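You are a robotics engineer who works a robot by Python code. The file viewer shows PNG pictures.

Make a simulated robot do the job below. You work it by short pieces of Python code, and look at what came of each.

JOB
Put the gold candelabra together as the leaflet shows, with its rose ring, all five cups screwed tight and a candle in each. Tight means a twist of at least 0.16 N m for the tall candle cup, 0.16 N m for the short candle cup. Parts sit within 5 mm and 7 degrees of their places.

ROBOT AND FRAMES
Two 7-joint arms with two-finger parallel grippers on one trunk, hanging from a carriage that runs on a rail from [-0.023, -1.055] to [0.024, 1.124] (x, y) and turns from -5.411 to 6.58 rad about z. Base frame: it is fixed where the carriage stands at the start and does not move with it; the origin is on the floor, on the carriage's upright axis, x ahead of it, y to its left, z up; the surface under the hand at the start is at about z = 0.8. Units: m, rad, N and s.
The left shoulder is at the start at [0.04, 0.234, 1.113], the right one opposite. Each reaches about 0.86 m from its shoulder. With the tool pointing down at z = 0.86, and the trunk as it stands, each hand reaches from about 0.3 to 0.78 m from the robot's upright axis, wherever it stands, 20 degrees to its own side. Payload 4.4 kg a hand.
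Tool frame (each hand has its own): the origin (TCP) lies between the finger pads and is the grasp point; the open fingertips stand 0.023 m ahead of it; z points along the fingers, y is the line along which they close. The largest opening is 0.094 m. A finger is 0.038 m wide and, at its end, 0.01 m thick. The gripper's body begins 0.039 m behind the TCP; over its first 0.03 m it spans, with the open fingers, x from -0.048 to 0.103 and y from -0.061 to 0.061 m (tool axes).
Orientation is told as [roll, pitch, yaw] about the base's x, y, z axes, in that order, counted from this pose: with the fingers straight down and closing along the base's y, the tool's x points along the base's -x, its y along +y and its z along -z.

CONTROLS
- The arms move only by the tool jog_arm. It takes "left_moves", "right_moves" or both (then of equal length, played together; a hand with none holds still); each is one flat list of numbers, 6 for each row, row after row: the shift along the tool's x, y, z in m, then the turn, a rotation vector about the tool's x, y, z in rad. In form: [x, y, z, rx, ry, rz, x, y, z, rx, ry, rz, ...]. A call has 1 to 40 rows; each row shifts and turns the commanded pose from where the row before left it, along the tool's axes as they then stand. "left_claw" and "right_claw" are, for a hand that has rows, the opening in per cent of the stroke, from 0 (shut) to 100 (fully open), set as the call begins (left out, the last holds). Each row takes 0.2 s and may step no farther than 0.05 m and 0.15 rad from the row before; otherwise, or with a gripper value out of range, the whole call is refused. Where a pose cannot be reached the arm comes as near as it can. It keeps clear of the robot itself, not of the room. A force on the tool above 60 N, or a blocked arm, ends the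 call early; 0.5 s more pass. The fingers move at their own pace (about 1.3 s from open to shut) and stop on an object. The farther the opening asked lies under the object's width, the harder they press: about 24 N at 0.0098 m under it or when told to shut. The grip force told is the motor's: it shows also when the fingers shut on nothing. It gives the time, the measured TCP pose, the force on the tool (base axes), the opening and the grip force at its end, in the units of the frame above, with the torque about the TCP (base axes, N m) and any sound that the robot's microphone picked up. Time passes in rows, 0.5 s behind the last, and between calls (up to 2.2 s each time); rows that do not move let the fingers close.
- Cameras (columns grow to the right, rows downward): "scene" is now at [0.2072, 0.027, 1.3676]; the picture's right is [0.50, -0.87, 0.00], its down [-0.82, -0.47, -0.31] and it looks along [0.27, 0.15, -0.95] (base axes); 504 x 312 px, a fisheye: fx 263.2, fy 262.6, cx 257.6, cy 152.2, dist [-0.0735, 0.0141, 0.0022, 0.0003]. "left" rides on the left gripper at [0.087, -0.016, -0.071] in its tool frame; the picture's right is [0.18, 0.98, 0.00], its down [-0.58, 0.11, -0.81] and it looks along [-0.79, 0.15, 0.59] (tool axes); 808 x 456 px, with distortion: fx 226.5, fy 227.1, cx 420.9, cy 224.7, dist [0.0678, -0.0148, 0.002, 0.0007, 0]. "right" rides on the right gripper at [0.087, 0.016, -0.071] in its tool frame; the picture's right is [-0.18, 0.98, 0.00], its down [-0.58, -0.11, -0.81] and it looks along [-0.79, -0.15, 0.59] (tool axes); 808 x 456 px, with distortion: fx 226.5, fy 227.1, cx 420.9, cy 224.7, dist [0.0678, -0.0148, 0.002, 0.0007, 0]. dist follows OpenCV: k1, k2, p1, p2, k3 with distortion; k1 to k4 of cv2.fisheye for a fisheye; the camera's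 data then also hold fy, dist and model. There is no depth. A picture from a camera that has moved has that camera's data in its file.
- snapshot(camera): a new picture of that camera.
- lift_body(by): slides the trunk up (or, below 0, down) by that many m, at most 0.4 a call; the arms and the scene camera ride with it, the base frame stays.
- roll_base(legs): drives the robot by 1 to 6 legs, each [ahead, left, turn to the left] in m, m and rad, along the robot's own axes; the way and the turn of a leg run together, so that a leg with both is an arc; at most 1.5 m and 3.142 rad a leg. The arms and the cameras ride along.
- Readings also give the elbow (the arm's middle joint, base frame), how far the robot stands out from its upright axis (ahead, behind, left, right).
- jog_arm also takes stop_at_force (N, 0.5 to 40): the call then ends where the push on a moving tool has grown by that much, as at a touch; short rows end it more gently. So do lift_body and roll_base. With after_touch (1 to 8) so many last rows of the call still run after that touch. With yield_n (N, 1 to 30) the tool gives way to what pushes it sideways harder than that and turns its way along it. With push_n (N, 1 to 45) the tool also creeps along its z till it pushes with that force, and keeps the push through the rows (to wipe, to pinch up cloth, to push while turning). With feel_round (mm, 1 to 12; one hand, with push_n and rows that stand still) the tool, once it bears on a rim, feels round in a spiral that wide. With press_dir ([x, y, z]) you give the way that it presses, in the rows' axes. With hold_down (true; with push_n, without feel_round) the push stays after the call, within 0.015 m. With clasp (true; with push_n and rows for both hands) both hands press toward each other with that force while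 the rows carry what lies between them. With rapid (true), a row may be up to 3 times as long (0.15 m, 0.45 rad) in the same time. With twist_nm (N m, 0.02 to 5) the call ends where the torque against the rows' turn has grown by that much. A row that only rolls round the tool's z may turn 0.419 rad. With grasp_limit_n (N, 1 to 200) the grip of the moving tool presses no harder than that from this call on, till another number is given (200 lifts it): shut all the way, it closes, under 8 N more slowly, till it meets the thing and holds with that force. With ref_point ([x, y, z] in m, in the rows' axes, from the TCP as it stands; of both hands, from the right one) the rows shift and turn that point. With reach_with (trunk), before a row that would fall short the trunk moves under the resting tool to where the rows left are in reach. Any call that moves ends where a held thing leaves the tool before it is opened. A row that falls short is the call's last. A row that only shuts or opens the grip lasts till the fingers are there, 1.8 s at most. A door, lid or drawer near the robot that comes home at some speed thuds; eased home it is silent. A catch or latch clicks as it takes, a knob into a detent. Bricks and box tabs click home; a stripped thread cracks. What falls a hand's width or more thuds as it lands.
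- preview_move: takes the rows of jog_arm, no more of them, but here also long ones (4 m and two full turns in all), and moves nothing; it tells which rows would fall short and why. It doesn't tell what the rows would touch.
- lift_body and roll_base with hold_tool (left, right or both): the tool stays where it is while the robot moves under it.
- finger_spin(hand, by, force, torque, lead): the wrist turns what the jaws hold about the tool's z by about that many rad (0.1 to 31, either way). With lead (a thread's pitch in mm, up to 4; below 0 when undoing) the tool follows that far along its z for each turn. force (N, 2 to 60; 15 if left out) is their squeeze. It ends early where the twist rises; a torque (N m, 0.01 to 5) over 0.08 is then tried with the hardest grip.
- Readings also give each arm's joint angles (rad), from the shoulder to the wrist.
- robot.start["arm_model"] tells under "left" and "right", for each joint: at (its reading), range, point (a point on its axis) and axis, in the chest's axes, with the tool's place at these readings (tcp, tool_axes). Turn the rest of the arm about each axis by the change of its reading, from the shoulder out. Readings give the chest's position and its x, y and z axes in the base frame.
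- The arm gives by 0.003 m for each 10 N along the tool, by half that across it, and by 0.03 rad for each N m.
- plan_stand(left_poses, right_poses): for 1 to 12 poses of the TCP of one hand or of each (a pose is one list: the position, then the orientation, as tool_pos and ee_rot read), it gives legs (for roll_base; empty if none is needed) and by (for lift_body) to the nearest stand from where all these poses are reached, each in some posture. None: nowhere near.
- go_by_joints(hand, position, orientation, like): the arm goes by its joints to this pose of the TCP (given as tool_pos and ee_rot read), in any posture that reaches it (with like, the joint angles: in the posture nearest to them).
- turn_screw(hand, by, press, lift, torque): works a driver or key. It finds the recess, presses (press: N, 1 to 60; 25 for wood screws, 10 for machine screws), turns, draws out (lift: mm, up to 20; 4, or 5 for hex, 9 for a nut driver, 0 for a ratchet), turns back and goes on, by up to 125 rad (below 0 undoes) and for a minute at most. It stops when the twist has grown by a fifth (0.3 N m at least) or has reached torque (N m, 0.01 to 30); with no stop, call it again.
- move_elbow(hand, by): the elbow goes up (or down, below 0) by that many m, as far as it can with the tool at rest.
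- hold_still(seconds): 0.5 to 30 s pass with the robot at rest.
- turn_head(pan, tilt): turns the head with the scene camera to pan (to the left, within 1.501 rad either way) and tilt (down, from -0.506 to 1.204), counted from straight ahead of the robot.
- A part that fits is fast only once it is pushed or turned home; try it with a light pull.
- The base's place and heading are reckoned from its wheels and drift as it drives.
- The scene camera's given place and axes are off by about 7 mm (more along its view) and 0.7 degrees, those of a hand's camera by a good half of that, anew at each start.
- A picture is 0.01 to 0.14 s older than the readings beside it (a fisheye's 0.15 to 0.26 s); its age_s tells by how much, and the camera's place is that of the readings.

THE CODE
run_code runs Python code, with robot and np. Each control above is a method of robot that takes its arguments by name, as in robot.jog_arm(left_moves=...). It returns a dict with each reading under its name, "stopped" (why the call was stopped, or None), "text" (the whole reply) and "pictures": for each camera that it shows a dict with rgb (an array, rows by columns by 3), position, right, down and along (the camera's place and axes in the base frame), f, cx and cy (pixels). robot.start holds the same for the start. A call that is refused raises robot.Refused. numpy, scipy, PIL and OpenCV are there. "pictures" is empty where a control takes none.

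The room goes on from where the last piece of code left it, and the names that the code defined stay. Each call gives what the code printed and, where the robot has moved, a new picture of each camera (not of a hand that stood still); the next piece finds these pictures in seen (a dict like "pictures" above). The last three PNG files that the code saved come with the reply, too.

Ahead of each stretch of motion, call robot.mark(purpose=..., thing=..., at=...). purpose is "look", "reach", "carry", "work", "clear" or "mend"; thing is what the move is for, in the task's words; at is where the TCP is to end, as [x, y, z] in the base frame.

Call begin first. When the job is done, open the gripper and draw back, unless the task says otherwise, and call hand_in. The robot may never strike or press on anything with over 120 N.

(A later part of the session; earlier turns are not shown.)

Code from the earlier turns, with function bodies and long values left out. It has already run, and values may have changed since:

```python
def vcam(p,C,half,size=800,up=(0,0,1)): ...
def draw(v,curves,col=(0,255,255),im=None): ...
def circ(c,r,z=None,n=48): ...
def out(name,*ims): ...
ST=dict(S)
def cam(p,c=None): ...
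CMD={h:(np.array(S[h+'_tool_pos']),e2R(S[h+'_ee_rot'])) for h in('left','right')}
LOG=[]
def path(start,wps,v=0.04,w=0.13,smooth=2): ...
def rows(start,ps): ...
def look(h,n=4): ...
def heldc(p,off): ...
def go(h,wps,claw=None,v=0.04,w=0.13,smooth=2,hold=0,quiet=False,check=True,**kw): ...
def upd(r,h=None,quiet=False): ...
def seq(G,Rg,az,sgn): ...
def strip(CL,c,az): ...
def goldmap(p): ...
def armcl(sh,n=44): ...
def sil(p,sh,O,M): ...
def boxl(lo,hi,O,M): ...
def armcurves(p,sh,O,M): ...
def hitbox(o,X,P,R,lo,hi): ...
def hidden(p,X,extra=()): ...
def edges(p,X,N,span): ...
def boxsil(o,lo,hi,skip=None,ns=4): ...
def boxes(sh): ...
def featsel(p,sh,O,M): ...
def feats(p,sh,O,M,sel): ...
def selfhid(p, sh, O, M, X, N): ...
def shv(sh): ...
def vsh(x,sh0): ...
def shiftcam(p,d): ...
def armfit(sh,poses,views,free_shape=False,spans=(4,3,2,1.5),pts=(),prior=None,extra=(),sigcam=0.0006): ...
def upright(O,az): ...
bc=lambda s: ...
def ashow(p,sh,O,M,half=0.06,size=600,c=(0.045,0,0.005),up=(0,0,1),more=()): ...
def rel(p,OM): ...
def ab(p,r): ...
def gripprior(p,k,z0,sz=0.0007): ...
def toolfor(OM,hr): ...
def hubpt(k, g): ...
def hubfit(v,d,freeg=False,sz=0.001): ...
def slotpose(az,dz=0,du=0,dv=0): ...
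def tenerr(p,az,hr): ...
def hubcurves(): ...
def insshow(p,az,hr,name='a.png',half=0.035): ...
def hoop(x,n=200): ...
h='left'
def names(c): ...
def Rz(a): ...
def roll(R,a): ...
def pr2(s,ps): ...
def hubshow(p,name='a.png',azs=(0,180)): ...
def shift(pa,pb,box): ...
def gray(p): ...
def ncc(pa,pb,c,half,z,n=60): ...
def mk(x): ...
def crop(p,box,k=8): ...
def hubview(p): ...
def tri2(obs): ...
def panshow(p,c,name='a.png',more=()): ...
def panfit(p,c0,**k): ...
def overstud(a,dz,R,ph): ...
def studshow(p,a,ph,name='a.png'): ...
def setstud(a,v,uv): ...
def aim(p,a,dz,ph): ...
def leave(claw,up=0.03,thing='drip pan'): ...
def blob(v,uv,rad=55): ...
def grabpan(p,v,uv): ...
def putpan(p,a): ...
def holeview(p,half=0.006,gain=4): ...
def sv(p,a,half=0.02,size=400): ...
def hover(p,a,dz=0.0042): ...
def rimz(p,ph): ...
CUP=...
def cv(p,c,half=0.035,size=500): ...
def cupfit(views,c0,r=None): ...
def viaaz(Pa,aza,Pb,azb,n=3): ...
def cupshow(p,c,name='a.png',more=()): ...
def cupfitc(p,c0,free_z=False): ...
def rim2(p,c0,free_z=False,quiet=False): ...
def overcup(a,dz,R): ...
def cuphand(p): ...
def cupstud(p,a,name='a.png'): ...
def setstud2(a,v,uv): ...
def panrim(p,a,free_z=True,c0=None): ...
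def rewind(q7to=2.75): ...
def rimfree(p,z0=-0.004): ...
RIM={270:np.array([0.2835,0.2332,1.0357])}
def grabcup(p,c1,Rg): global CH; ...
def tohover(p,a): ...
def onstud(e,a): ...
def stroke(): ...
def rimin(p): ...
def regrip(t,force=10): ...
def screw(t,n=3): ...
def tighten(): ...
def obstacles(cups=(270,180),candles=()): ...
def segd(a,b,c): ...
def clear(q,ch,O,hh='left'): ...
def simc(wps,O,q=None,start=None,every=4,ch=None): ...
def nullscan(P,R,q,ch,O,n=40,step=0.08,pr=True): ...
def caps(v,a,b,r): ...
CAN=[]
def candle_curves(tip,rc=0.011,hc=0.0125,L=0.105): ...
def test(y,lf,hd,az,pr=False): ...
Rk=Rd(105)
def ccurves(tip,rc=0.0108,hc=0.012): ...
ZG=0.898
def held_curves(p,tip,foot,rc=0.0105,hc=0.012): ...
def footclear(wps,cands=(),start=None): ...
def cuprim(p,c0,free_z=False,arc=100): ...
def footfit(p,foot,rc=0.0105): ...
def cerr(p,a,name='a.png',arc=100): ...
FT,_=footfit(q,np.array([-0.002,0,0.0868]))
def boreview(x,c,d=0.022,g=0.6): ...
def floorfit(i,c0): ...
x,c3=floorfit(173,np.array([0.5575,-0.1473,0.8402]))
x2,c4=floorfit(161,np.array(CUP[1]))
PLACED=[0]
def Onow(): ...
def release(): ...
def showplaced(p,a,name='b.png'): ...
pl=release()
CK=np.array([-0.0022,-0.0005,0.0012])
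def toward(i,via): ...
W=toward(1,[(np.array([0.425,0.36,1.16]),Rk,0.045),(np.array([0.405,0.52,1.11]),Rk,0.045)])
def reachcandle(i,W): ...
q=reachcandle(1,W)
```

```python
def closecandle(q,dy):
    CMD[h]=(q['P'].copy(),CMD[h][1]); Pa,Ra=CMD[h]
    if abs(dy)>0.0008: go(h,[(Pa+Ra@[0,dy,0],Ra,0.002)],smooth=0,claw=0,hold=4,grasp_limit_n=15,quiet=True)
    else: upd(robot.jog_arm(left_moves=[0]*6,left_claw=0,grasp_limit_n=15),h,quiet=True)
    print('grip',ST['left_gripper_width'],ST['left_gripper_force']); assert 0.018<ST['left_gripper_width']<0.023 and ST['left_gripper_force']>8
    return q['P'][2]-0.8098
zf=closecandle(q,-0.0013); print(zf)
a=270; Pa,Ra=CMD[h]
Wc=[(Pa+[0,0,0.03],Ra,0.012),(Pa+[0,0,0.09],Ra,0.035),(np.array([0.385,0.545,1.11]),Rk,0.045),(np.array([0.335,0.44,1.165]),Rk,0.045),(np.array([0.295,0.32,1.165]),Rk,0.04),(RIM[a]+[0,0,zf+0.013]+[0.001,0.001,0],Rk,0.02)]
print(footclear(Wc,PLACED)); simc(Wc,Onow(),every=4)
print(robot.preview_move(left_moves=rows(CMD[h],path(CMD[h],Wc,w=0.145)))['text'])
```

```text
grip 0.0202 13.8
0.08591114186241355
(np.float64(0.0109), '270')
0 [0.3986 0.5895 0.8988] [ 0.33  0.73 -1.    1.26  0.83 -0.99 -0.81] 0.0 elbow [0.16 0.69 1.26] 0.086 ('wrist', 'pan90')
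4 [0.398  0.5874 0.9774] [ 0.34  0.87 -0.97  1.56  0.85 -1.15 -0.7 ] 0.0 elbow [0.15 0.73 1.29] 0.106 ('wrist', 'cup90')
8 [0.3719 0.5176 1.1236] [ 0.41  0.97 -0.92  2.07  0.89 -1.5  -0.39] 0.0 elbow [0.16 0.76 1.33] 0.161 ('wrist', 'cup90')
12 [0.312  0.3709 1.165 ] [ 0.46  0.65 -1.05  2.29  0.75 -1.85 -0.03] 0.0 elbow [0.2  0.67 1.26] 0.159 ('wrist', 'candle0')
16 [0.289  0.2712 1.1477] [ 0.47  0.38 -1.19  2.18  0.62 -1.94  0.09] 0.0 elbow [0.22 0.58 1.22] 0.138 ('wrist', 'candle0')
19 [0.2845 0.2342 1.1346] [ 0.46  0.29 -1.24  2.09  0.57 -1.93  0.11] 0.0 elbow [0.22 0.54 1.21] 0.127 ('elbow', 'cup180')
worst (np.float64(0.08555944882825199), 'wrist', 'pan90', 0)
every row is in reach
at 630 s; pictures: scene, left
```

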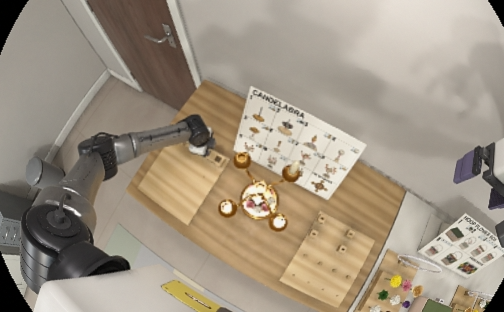

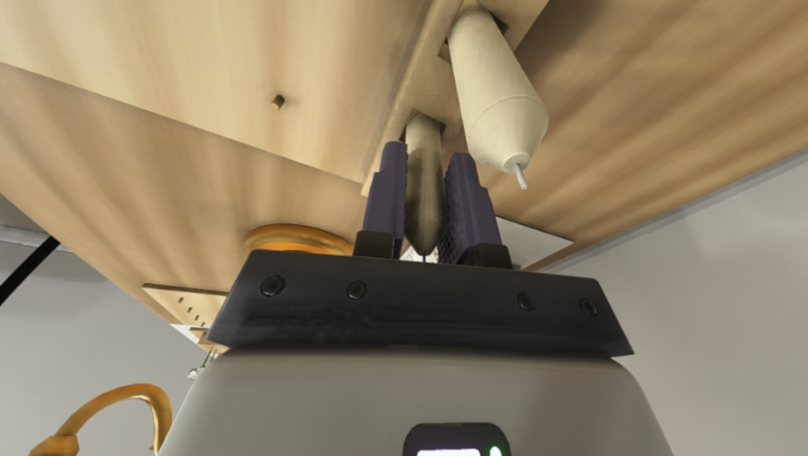

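```python
def carry(a,Wc,zf):
    global FT
    robot.mark(purpose='carry',thing='candle',at=list(map(float,Wc[-1][0])))
    go(h,Wc,w=0.145,hold=1)
    p=look(h); FT,ee=footfit(p,np.array([-0.001,0,zf])); print('foot in tool',np.round(1000*FT,1),ee)
    c,e=cerr(p,a,arc=88); return p,c,e
p,c,e=carry(a,Wc,zf+0.0002)
```

```text
t 634.5  chest z 1.5331
  left [0.2837, 0.2336, 1.135] [-0.001, 0.003, -1.308] F [-0.3, 0.9, -1.0] T [-0.01, -0.02, -0.02] w 0.0202 13.3 q [ 0.65  0.33 -1.42  2.09  0.71 -1.81  0.28]
  err [-0.8 -0.6  0.4] [0.0026 0.0017 0.001 ]
left pic 193 tool-cmd [-0.8 -0.6  0.4] cam-cmd [-2.7 -0.2 -2.2] fk-cmd [-0.2 -1.2  0.7]
foot in tool [-0.2 -0.  86.1] 0.04193600067679673
rim [0.2838 0.2329 1.0357] [0.2835 0.2332 1.0357] 0.14 0.09 rim - foot mm [  1.   -0.8 -11.9]
at 634 s; pictures: scene, left, a.png
```

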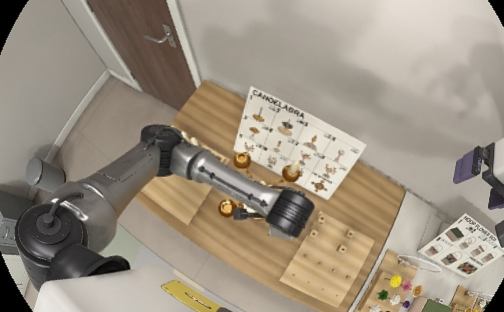

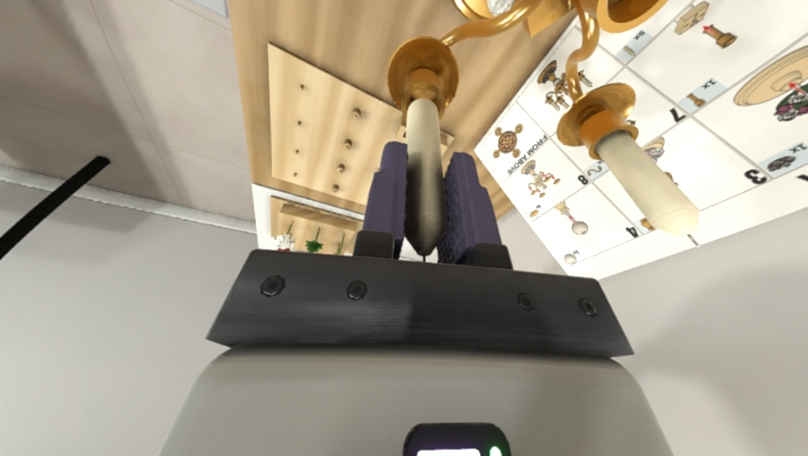

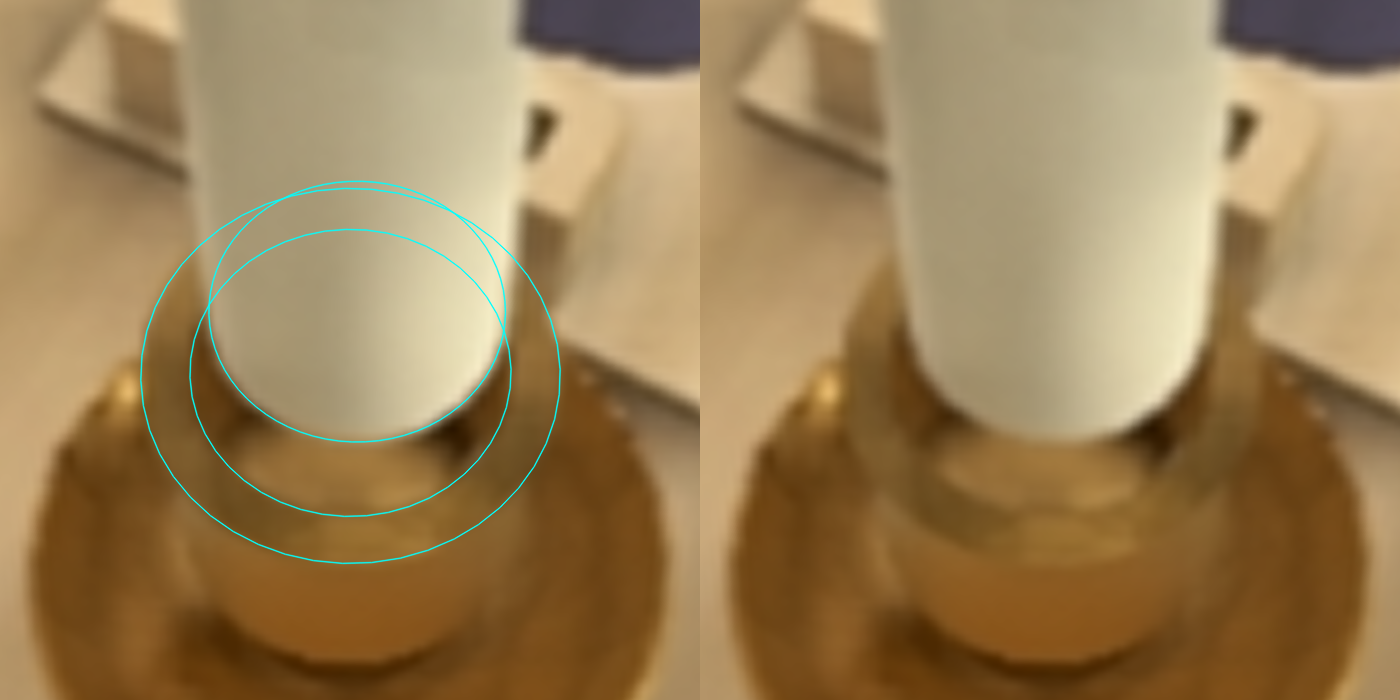

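```python
def insert(a,c,e):
    Pa,Ra=CMD[h]; P1=Pa+e
    robot.mark(purpose='carry',thing='candle',at=list(map(float,P1+[0,0,-0.022])))
    r=go(h,[(P1+[0,0,0.004],Ra,0.004),(P1+[0,0,-0.004],Ra,0.003),(P1+[0,0,-0.029],Ra,0.004)],smooth=0,stop_at_force=4)
    q=look(h); RIM[a]=c; c2,e2=cerr(q,a,arc=80); return q,e2[2]
q,dep=insert(a,c,e); print(dep, shift(p,q,(412,222,436,250)))
```

```text
t 637.1 STOP stopped in row 11 (left hand): the force on the tool changed by as much as was asked; the commanded pose now l chest z 1.5331
  left [0.2846, 0.2333, 1.1008] [-0.001, 0.003, -1.308] F [0.1, -1.0, 0.3] T [0.01, 0.02, 0.01] w 0.0202 13.5 q [ 0.62  0.33 -1.45  2.01  0.66 -1.73  0.24]
  err [-0.9 -0.1  0. ] [0.0026 0.0017 0.001 ]
left pic 194 tool-cmd [-0.9 -0.1  0. ] cam-cmd [ 0.  -1.1  0.4] fk-cmd [-0.3 -0.7  0.9]
rim [0.2843 0.233  1.0357] [0.2841 0.2329 1.0357] 0.13 0.05 rim - foot mm [-0.7  0.3 20.8]
0.02082438808473297 [ 0.02 -0.11  1.  ]
at 637 s; pictures: scene, left, a.png
```

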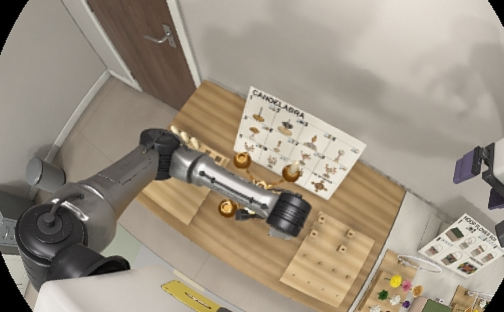

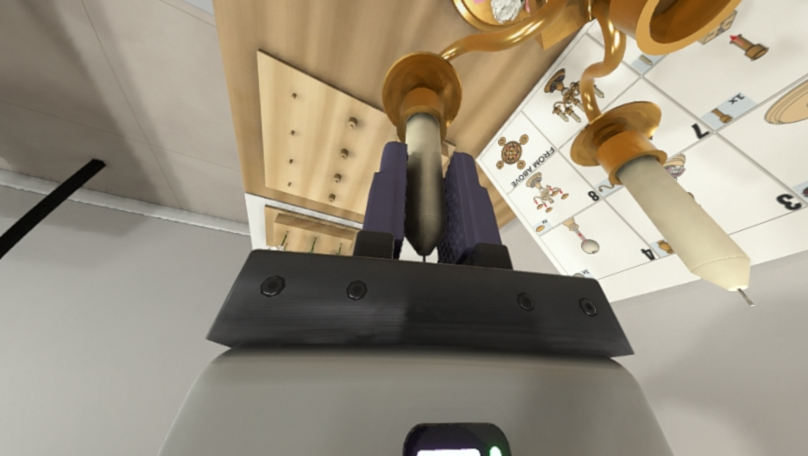

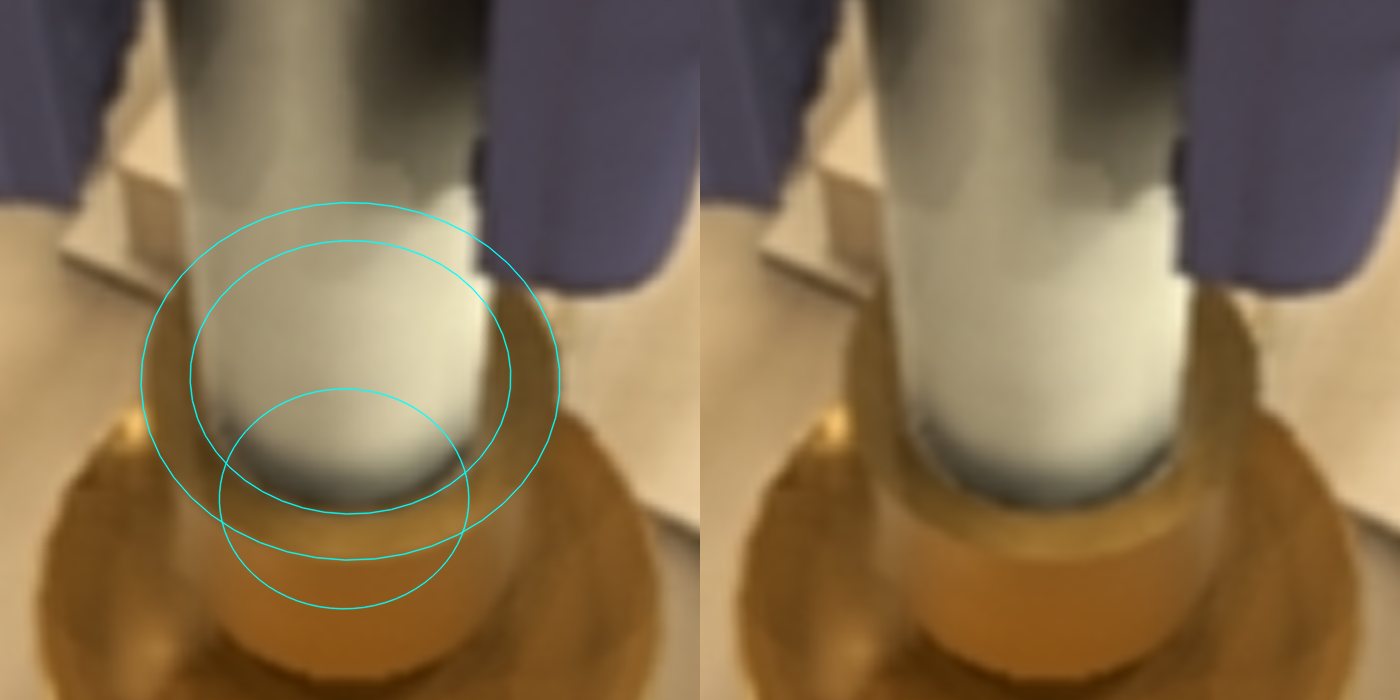

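```python
PLACED.append(270)
CMD[h]=(q['P'].copy(),CMD[h][1])
pl=release(); showplaced(pl,270)
CMD[h]=(pl['P'].copy(),CMD[h][1])
CK=np.array([-0.002,0,0.0005])
W=toward(2,[(np.array([0.305,0.33,1.16]),Rk,0.04),(np.array([0.375,0.55,1.10]),Rk,0.045)])
simc(W,Onow(),every=50)
q=reachcandle(2,W)
```

```text
t 639.2  chest z 1.5331
  left [0.2866, 0.2334, 1.1626] [-0.001, 0.003, -1.308] F [0.3, 0.0, -0.2] T [-0.02, -0.01, 0.02] w 0.0391 0.1 q [ 0.72  0.32 -1.43  2.14  0.79 -1.84  0.34]
  err [1.6 0.6 1.6] [0.0026 0.0017 0.001 ]
left pic 195 tool-cmd [1.6 0.6 1.6] cam-cmd [ 1.6 -0.1  1.2] fk-cmd [2.7 0.5 2.1]
0 [0.2885 0.2428 1.1622] [ 0.72  0.35 -1.43  2.15  0.79 -1.83  0.33] 0.0001 elbow [0.29 0.56 1.26] 0.087 ('wrist', 'candle270')
18 [0.3978 0.6405 0.8985] [ 0.54  0.83 -1.38  1.19  1.07 -0.79 -0.81] 0.0 elbow [0.19 0.72 1.3 ] 0.136 ('wrist', 'pan90')
worst (np.float64(0.0866937038249796), 'wrist', 'candle270', 0)
t 643.6  chest z 1.5329
  left [0.3959, 0.6416, 0.8995] [-0.001, 0.003, -1.308] F [0.3, 0.4, -0.4] T [0.03, -0.01, -0.02] w 0.0391 0.1 q [ 0.55  0.84 -1.41  1.2   1.08 -0.78 -0.8 ]
  err [-1.9  1.1  1. ] [0.0026 0.0017 0.001 ]
left pic 196 tool-cmd [-1.9  1.1  1. ] cam-cmd [-2.   0.3  1.2] fk-cmd [-1.8  0.5  1.3]
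tip in tool by map [ -1.6   3.6 -18.5]
at 644 s; pictures: scene, left, b.png, a.png
```

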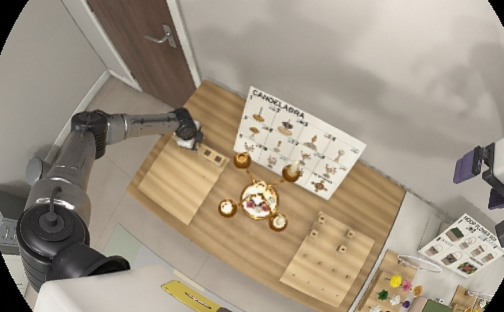

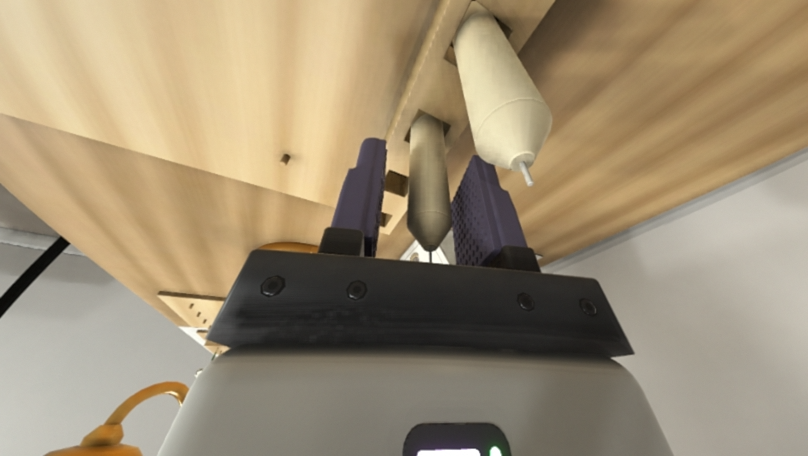

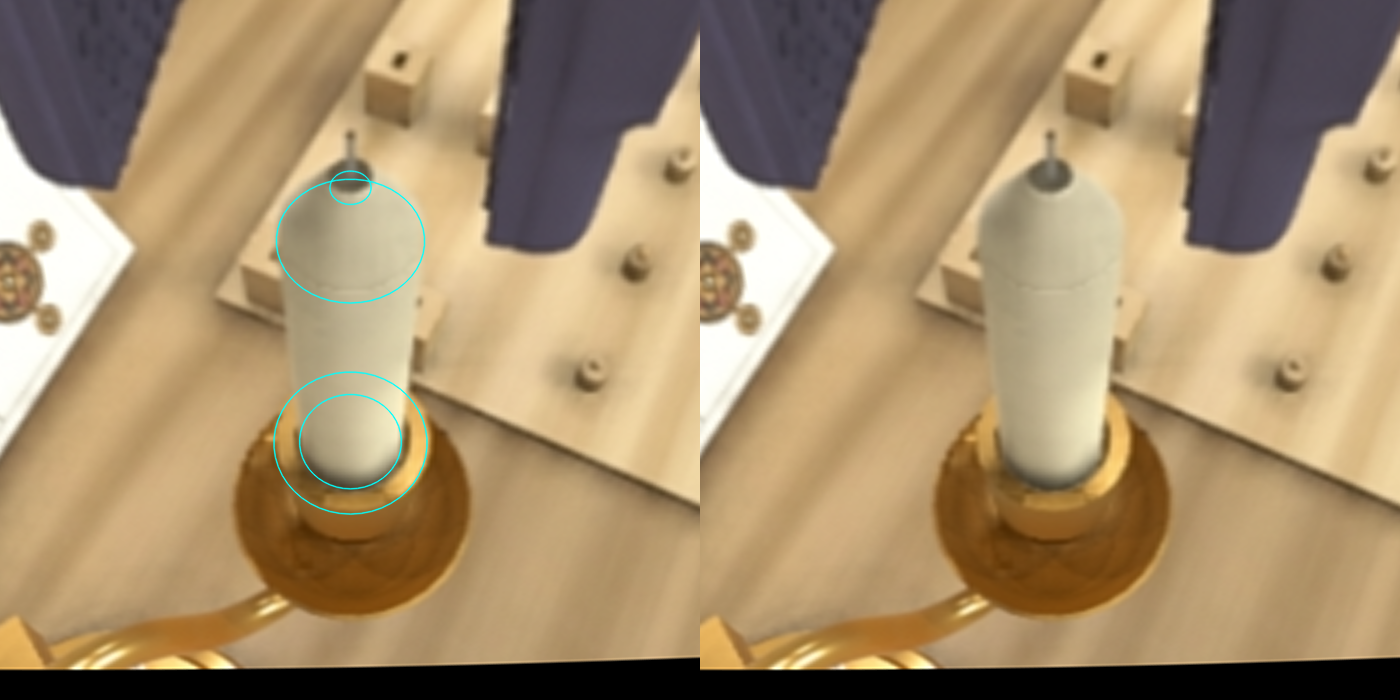

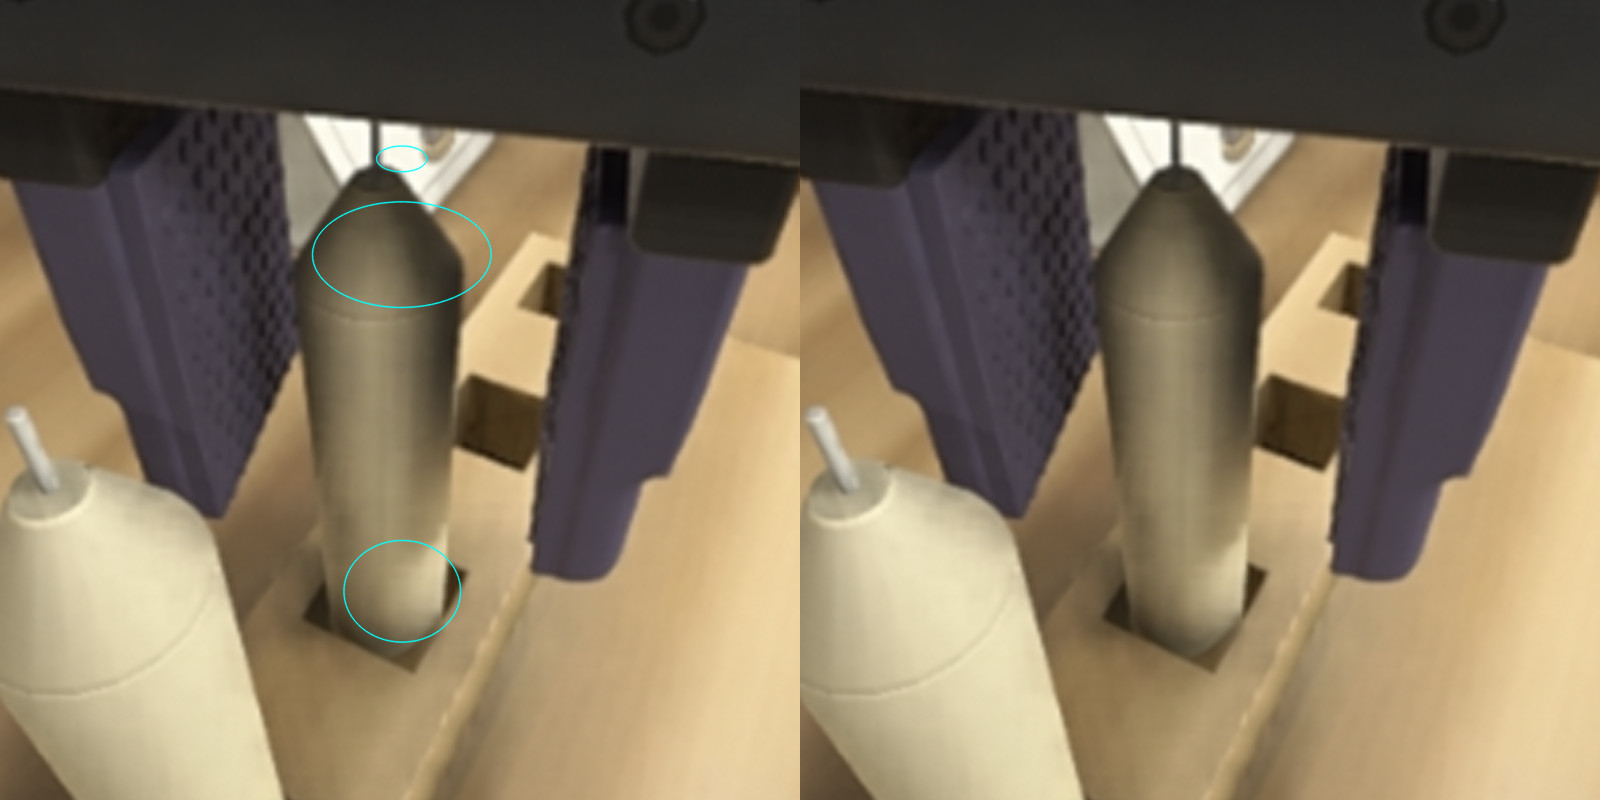

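```python
zf=closecandle(q,0.0027); print(zf); LC=zf+0.001; CK=np.zeros(3)
a=90; Pa,Ra=CMD[h]
Wc=[(Pa+[0,0,0.03],Ra,0.012),(Pa+[0,0,0.08],Ra,0.035),(np.array([0.399,0.585,1.10]),Rk,0.045),(np.array([0.399,0.51,1.155]),Rk,0.04),(np.array([0.399,0.45,1.153]),Rk,0.03),(RIM[a]+[0,0,zf+0.013]+[0.001,0.001,0],Rk,0.018)]
fc=footclear(Wc,PLACED); print(fc); simc(Wc,Onow(),every=50); assert fc[0]>0.008
p,c,e=carry(a,Wc,zf+0.0002)
```

```text
grip 0.0203 13.9
0.08978615870437856
(np.float64(0.012), '90')
0 [0.3984 0.6419 0.9027] [ 0.56  0.85 -1.41  1.21  1.08 -0.79 -0.8 ] 0.0 elbow [0.19 0.72 1.31] 0.138 ('wrist', 'pan90')
14 [0.3994 0.4232 1.1388] [ 0.82  0.81 -1.36  2.03  0.96 -1.49 -0.12] 0.0 elbow [0.26 0.71 1.35] 0.139 ('wrist', 'candle0')
worst (np.float64(0.13810750515624287), 'wrist', 'pan90', 0)
t 648.3  chest z 1.5327
  left [0.3974, 0.4216, 1.1381] [-0.002, 0.003, -1.308] F [-0.5, -0.5, 0.1] T [0.01, -0.02, 0.01] w 0.0203 14.1 q [ 0.84  0.81 -1.38  2.03  0.97 -1.48 -0.1 ]
  err [-2.  -1.6 -0.7] [0.0024 0.0027 0.001 ]
left pic 197 tool-cmd [-2.  -1.6 -0.7] cam-cmd [ 0.  -2.2 -1. ] fk-cmd [-1.5 -0.9 -1.2]
foot in tool [-1.6  0.4 90. ] 0.04656601082667078
rim [0.3995 0.4225 1.036 ] [0.3991 0.4226 1.036 ] 0.09 0.1 rim - foot mm [  0.3   2.5 -12. ]
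at 648 s; pictures: scene, left, a.png
```

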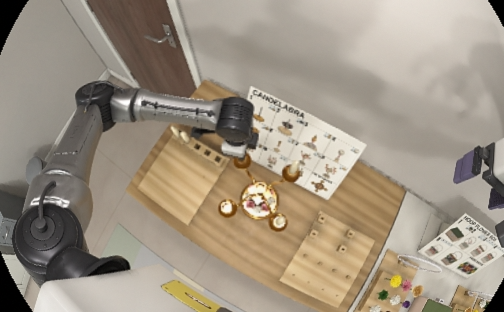

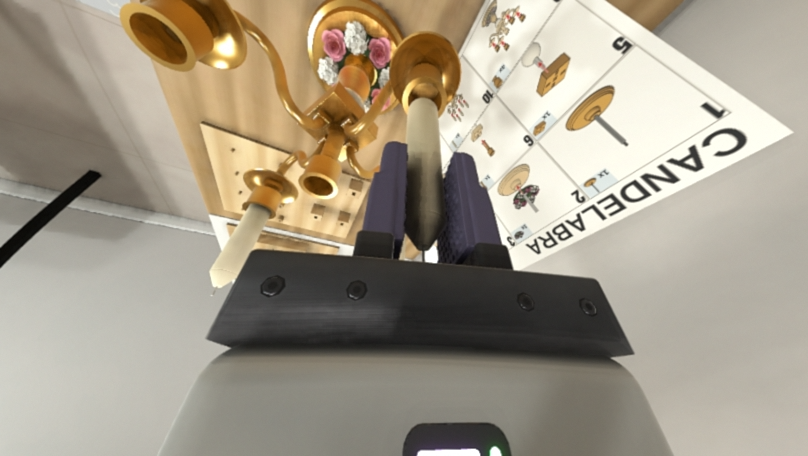

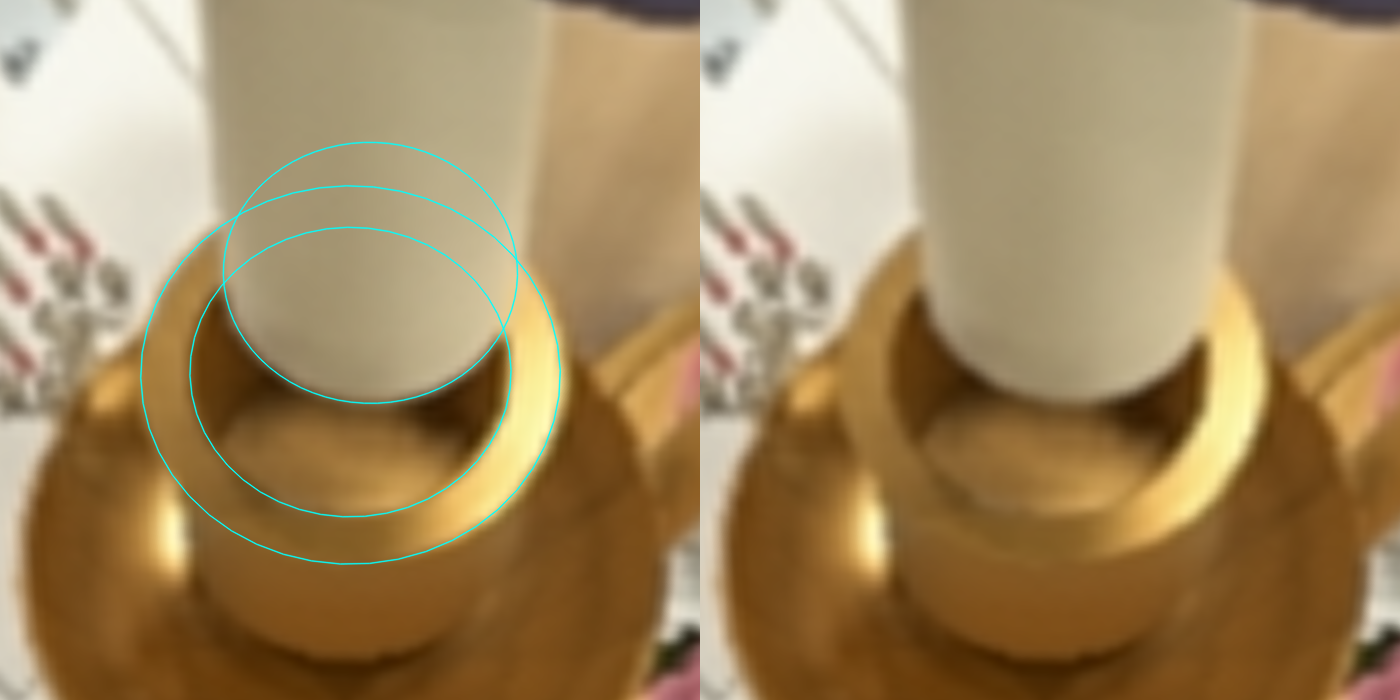

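```python
q,dep=insert(a,c,e); print(dep, shift(p,q,(412,222,436,250)))
```

```text
t 651.1 STOP stopped in row 12 (left hand): the force on the tool changed by as much as was asked; the commanded pose now l chest z 1.5327
  left [0.399, 0.4255, 1.1043] [0.0, 0.0, -1.312] F [-0.6, -0.9, 2.1] T [-0.11, 0.05, 0.03] w 0.0203 13.8 q [ 0.79  0.79 -1.4   1.96  0.92 -1.41 -0.14]
  err [-0.7 -0.2  0. ] [ 0.     0.    -0.003]
left pic 198 tool-cmd [-0.7 -0.2  0. ] cam-cmd [ 0.  -1.8 -0. ] fk-cmd [-0.2 -0.4 -0.1]
rim [0.399  0.4235 1.036 ] [0.3988 0.4236 1.036 ] 0.1 0.07 rim - foot mm [-1.2  0.4 21.7]
0.021671027555866917 [ 0.69 -0.58  0.97]
at 651 s; pictures: scene, left, a.png
```

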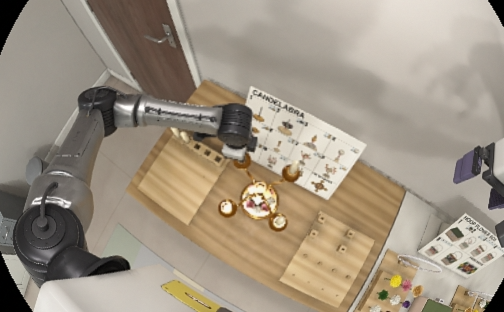

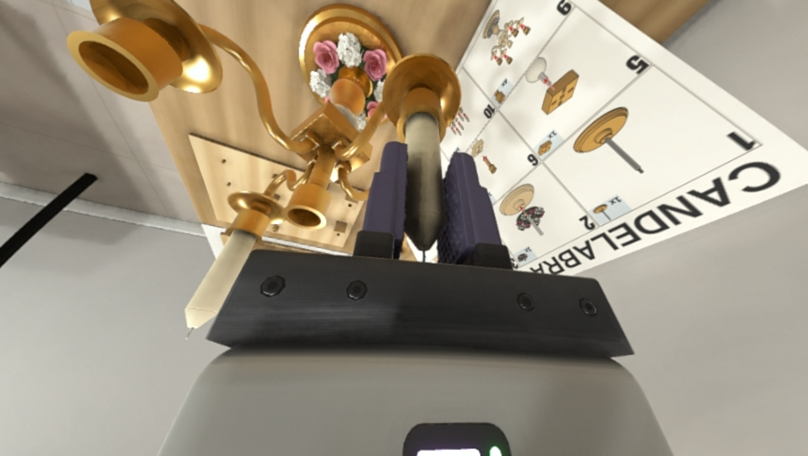

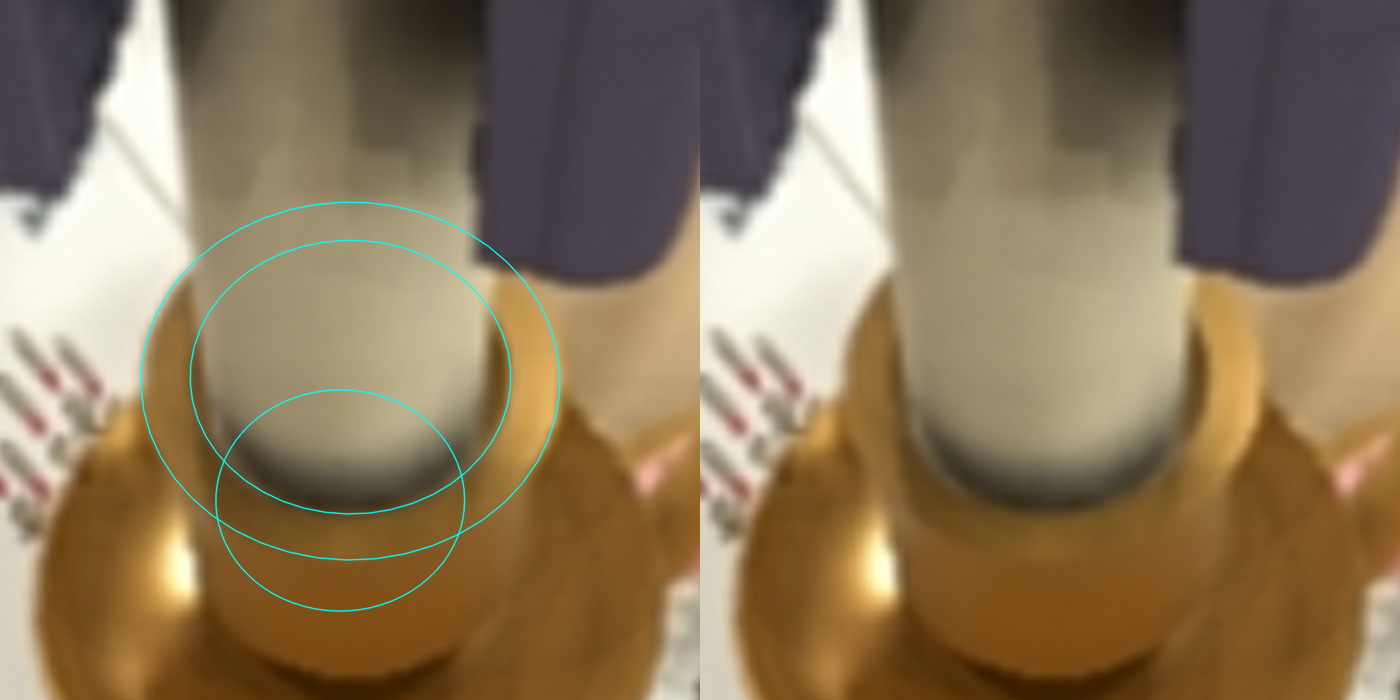

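```python
PLACED.append(90)
CMD[h]=(q['P'].copy(),CMD[h][1])
pl=release(); showplaced(pl,90)
CMD[h]=(pl['P'].copy(),CMD[h][1])
W=toward(3,[(np.array([0.399,0.51,1.16]),Rk,0.04),(np.array([0.40,0.62,1.095]),Rk,0.045)])
simc(W,Onow(),every=50)
q=reachcandle(3,W)
```

```text
t 653.2  chest z 1.5326
  left [0.3984, 0.426, 1.1645] [0.0, 0.0, -1.312] F [-0.9, -0.5, 0.3] T [0.0, -0.01, 0.0] w 0.0392 0.0 q [ 0.86  0.83 -1.35  2.08  1.02 -1.52 -0.1 ]
  err [-0.9  1.3  0.2] [ 0.     0.    -0.003]
left pic 199 tool-cmd [-0.9  1.3  0.2] cam-cmd [-0.7  0.4 -0.3] fk-cmd [-0.2  1.5  0.8]
0 [0.3986 0.436  1.1637] [ 0.86  0.85 -1.34  2.08  1.02 -1.51 -0.12] 0.0001 elbow [0.25 0.73 1.36] 0.088 ('wrist', 'candle90')
14 [0.4009 0.6904 0.898 ] [ 0.56  0.86 -1.4   1.08  1.22 -0.74 -0.99] 0.0 elbow [0.19 0.73 1.31] 0.186 ('wrist', 'pan90')
worst (np.float64(0.08833408984924529), 'wrist', 'candle90', 0)
t 656.6  chest z 1.5327
  left [0.4009, 0.6908, 0.898] [0.0, 0.0, -1.31] F [-0.2, -0.3, -0.4] T [0.01, 0.0, 0.04] w 0.0392 0.0 q [ 0.55  0.86 -1.38  1.07  1.22 -0.74 -1.  ]
  err [-0.   0.4  0. ] [ 0.     0.    -0.001]
left pic 200 tool-cmd [-0.   0.4  0. ] cam-cmd [-0.9 -1.5 -0. ] fk-cmd [-0.9  1.1 -1. ]
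tip in tool by map [  0.4   0.6 -20.1]
at 657 s; pictures: scene, left, b.png, a.png
```

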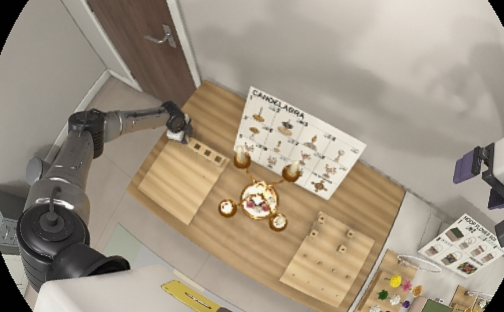

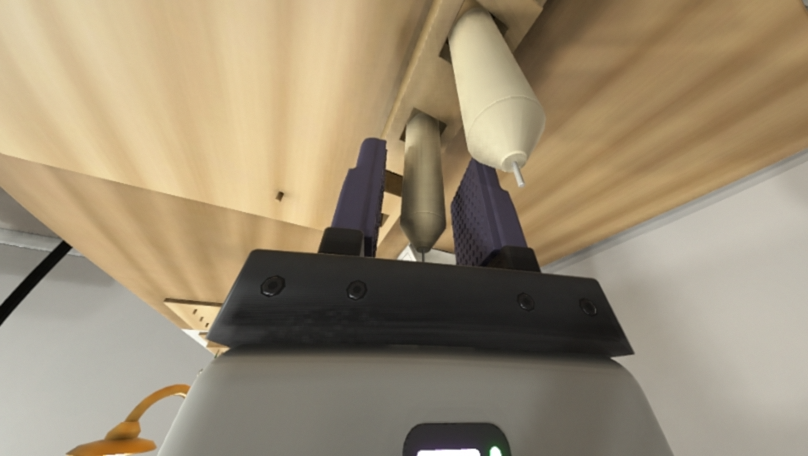

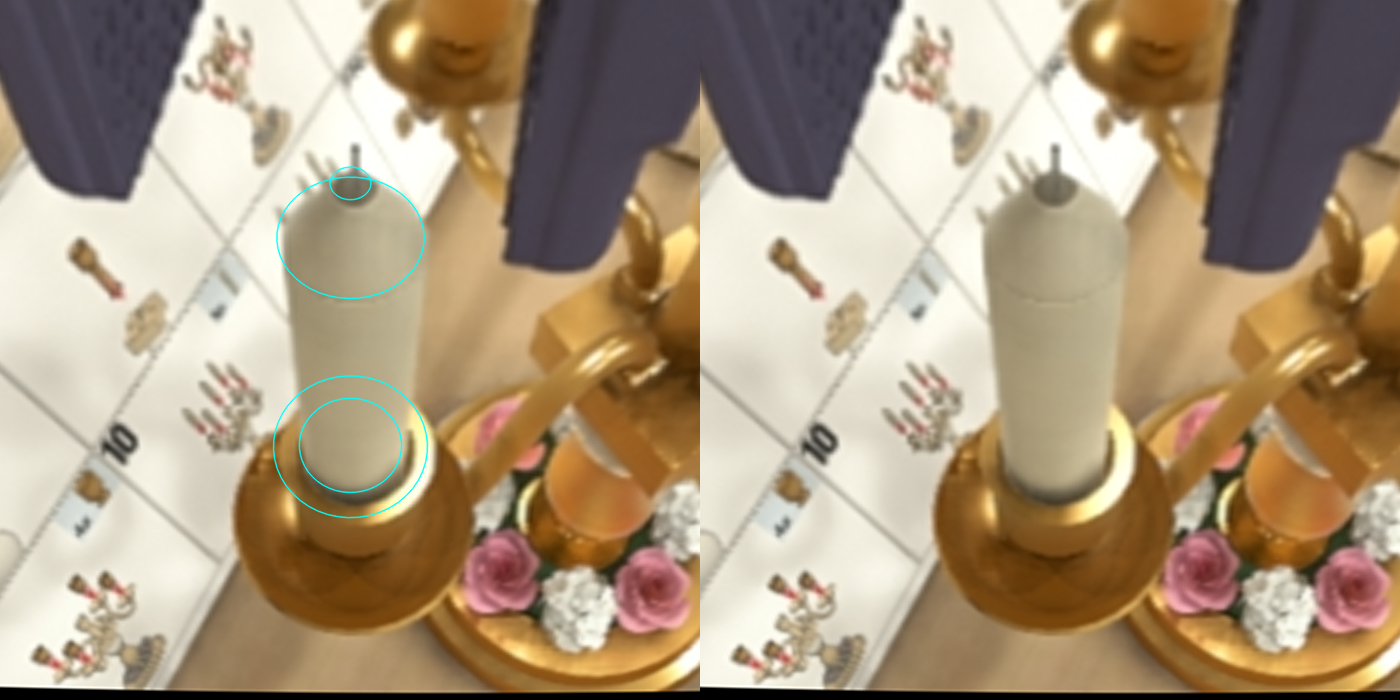

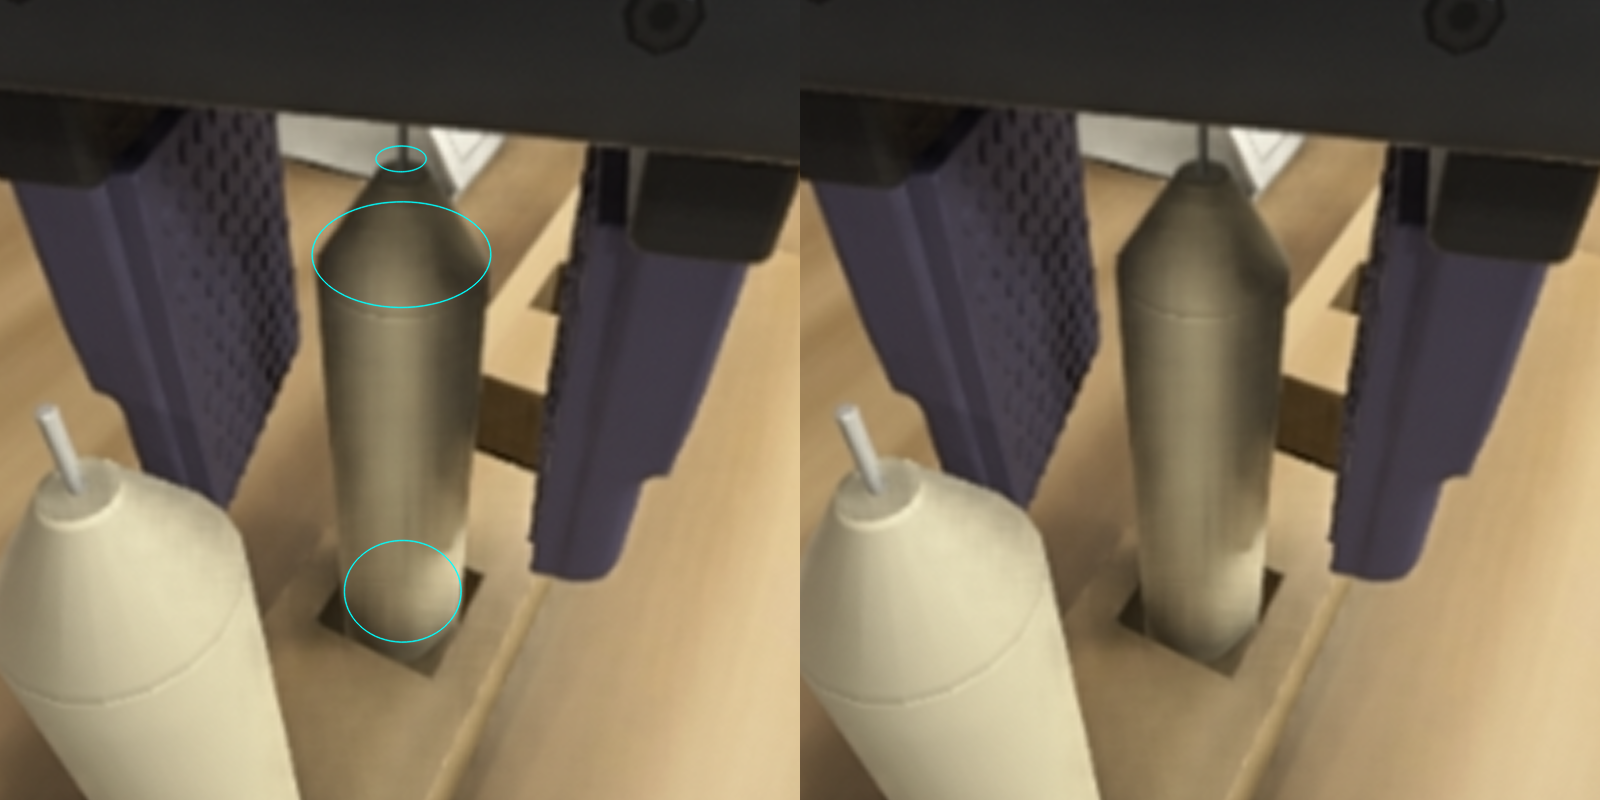

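```python
zf=closecandle(q,0.0); print(zf); LC=zf+0.001
a=180; Pa,Ra=CMD[h]
Wc=[(Pa+[0,0,0.03],Ra,0.012),(Pa+[0,0,0.075],Ra,0.035),(np.array([0.36,0.61,1.08]),Rk,0.045),(np.array([0.295,0.485,1.148]),Rk,0.045),(np.array([0.262,0.415,1.15]),Rk,0.03),(RIM[a]+[0,0,zf+0.013]+[0.001,0.002,0],Rk,0.018)]
fc=footclear(Wc,PLACED); print(fc); qq=simc(Wc,Onow(),every=4); assert fc[0]>0.008
E=RIM[a]+[0,0,zf-0.022]
simc([(E,Rk),(E+[0,0,0.06],Rk)],Onow(),q=qq,start=Wc[-1][:2],every=50)
p,c,e=carry(a,Wc,zf+0.0002)
```

```text
grip 0.0204 13.7
0.0881817852053739
(np.float64(0.012), '180')
0 [0.4005 0.6898 0.9011] [ 0.55  0.87 -1.38  1.1   1.2  -0.75 -0.98] 0.0 elbow [0.19 0.73 1.31] 0.186 ('wrist', 'pan90')
4 [0.3959 0.6807 0.9789] [ 0.6   1.05 -1.38  1.44  1.12 -0.88 -0.8 ] 0.0 elbow [0.17 0.77 1.36] 0.194 ('wrist', 'pan90')
8 [0.3407 0.5729 1.1002] [ 0.65  1.19 -1.36  2.06  0.94 -1.18 -0.34] 0.0 elbow [0.15 0.8  1.4 ] 0.121 ('wrist', 'candle90')
12 [0.2756 0.4439 1.1492] [ 0.65  0.98 -1.39  2.38  0.79 -1.52  0.07] 0.0 elbow [0.19 0.76 1.35] 0.123 ('wrist', 'candle90')
16 [0.2481 0.3867 1.1366] [ 0.6   0.8  -1.45  2.39  0.69 -1.64  0.2 ] 0.0 elbow [0.21 0.71 1.3 ] 0.137 ('wrist', 'candle90')
worst (np.float64(0.1117088121325103), 'wrist', 'candle90', 9)
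0 [0.2478 0.3862 1.1283] [ 0.59  0.8  -1.46  2.37  0.67 -1.62  0.2 ] 0.0002 elbow [0.21 0.71 1.3 ] 0.132 ('wrist', 'candle90')
4 [0.2471 0.3847 1.1616] [ 0.63  0.79 -1.42  2.45  0.74 -1.7   0.23] 0.0002 elbow [0.22 0.71 1.31] 0.154 ('wrist', 'candle270')
worst (np.float64(0.12669419854030595), 'wrist', 'candle90', 1)
t 661.6  chest z 1.531
  left [0.2504, 0.3871, 1.1369] [0.0, 0.0, -1.312] F [1.1, 0.5, -0.4] T [-0.01, 0.02, 0.0] w 0.0198 13.9 q [ 0.62  0.8  -1.46  2.38  0.7  -1.63  0.21]
  err [2.3 0.4 0.3] [ 0.     0.    -0.003]
left pic 201 tool-cmd [2.3 0.4 0.3] cam-cmd [ 1.9 -0.6  0. ] fk-cmd [ 2.  -1.4 -0.6]
foot in tool [-0.6 -0.1 88.4] 0.058933366575086854
rim [0.2469 0.3846 1.0354] [0.2463 0.3846 1.0354] 0.12 0.07 rim - foot mm [ -3.6  -1.3 -12.9]
at 662 s; pictures: scene, left, a.png
```

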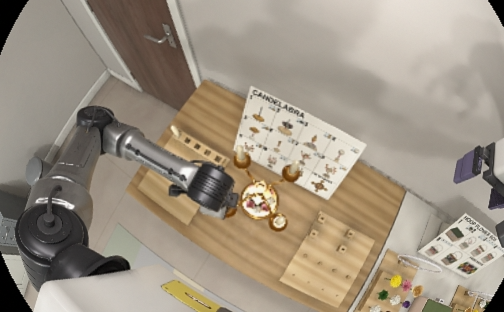

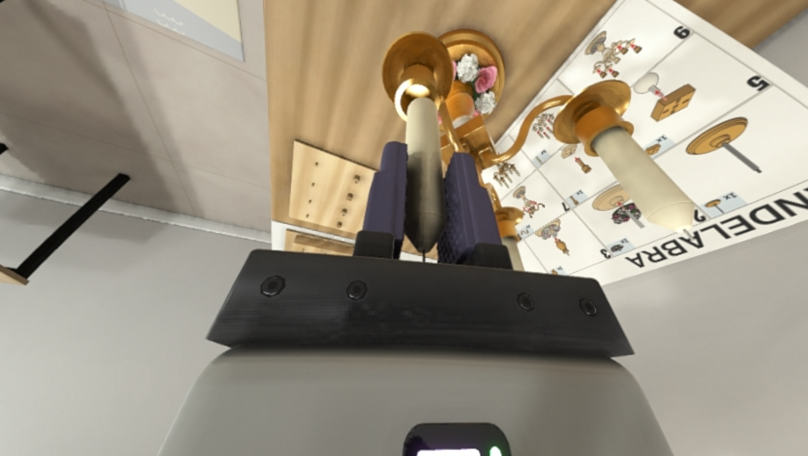

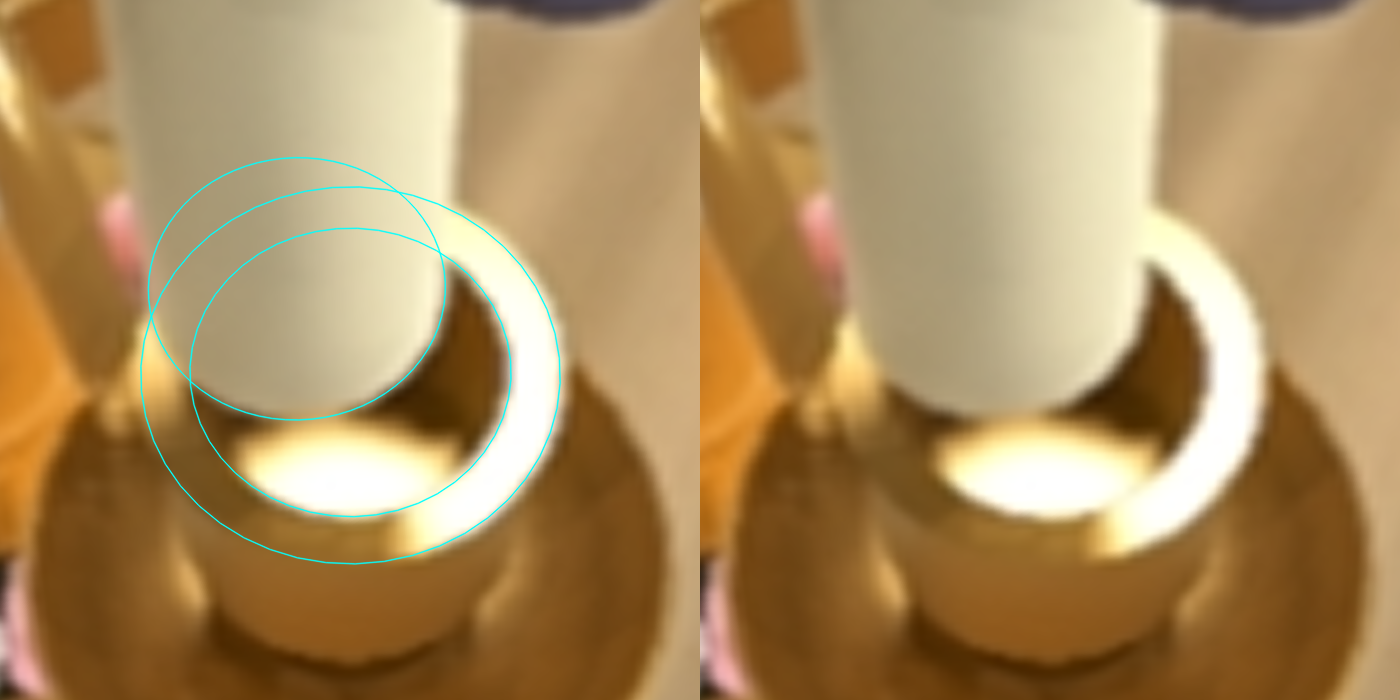

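```python
q,dep=insert(a,c,e); print(dep, shift(p,q,(412,222,436,250)))
```

```text
t 664.4 STOP stopped in row 12 (left hand): the force on the tool changed by as much as was asked; the commanded pose now l chest z 1.531
  left [0.2452, 0.3866, 1.1034] [0.0, -0.002, -1.312] F [0.1, -0.1, 0.1] T [-0.02, -0.01, 0.02] w 0.0198 13.4 q [ 0.57  0.79 -1.48  2.31  0.63 -1.56  0.18]
  err [0.7 1.3 0. ] [-0.0019 -0.0005 -0.003 ]
left pic 202 tool-cmd [0.7 1.3 0. ] cam-cmd [ 0.7 -0.1 -0.8] fk-cmd [ 1.2 -0.4 -0.5]
rim [0.2457 0.3843 1.0354] [0.2462 0.3849 1.0354] 0.14 0.32 rim - foot mm [ 0.7 -0.5 20.8]
0.020793547669467394 [0.07 0.03 0.99]
at 664 s; pictures: scene, left, a.png
```

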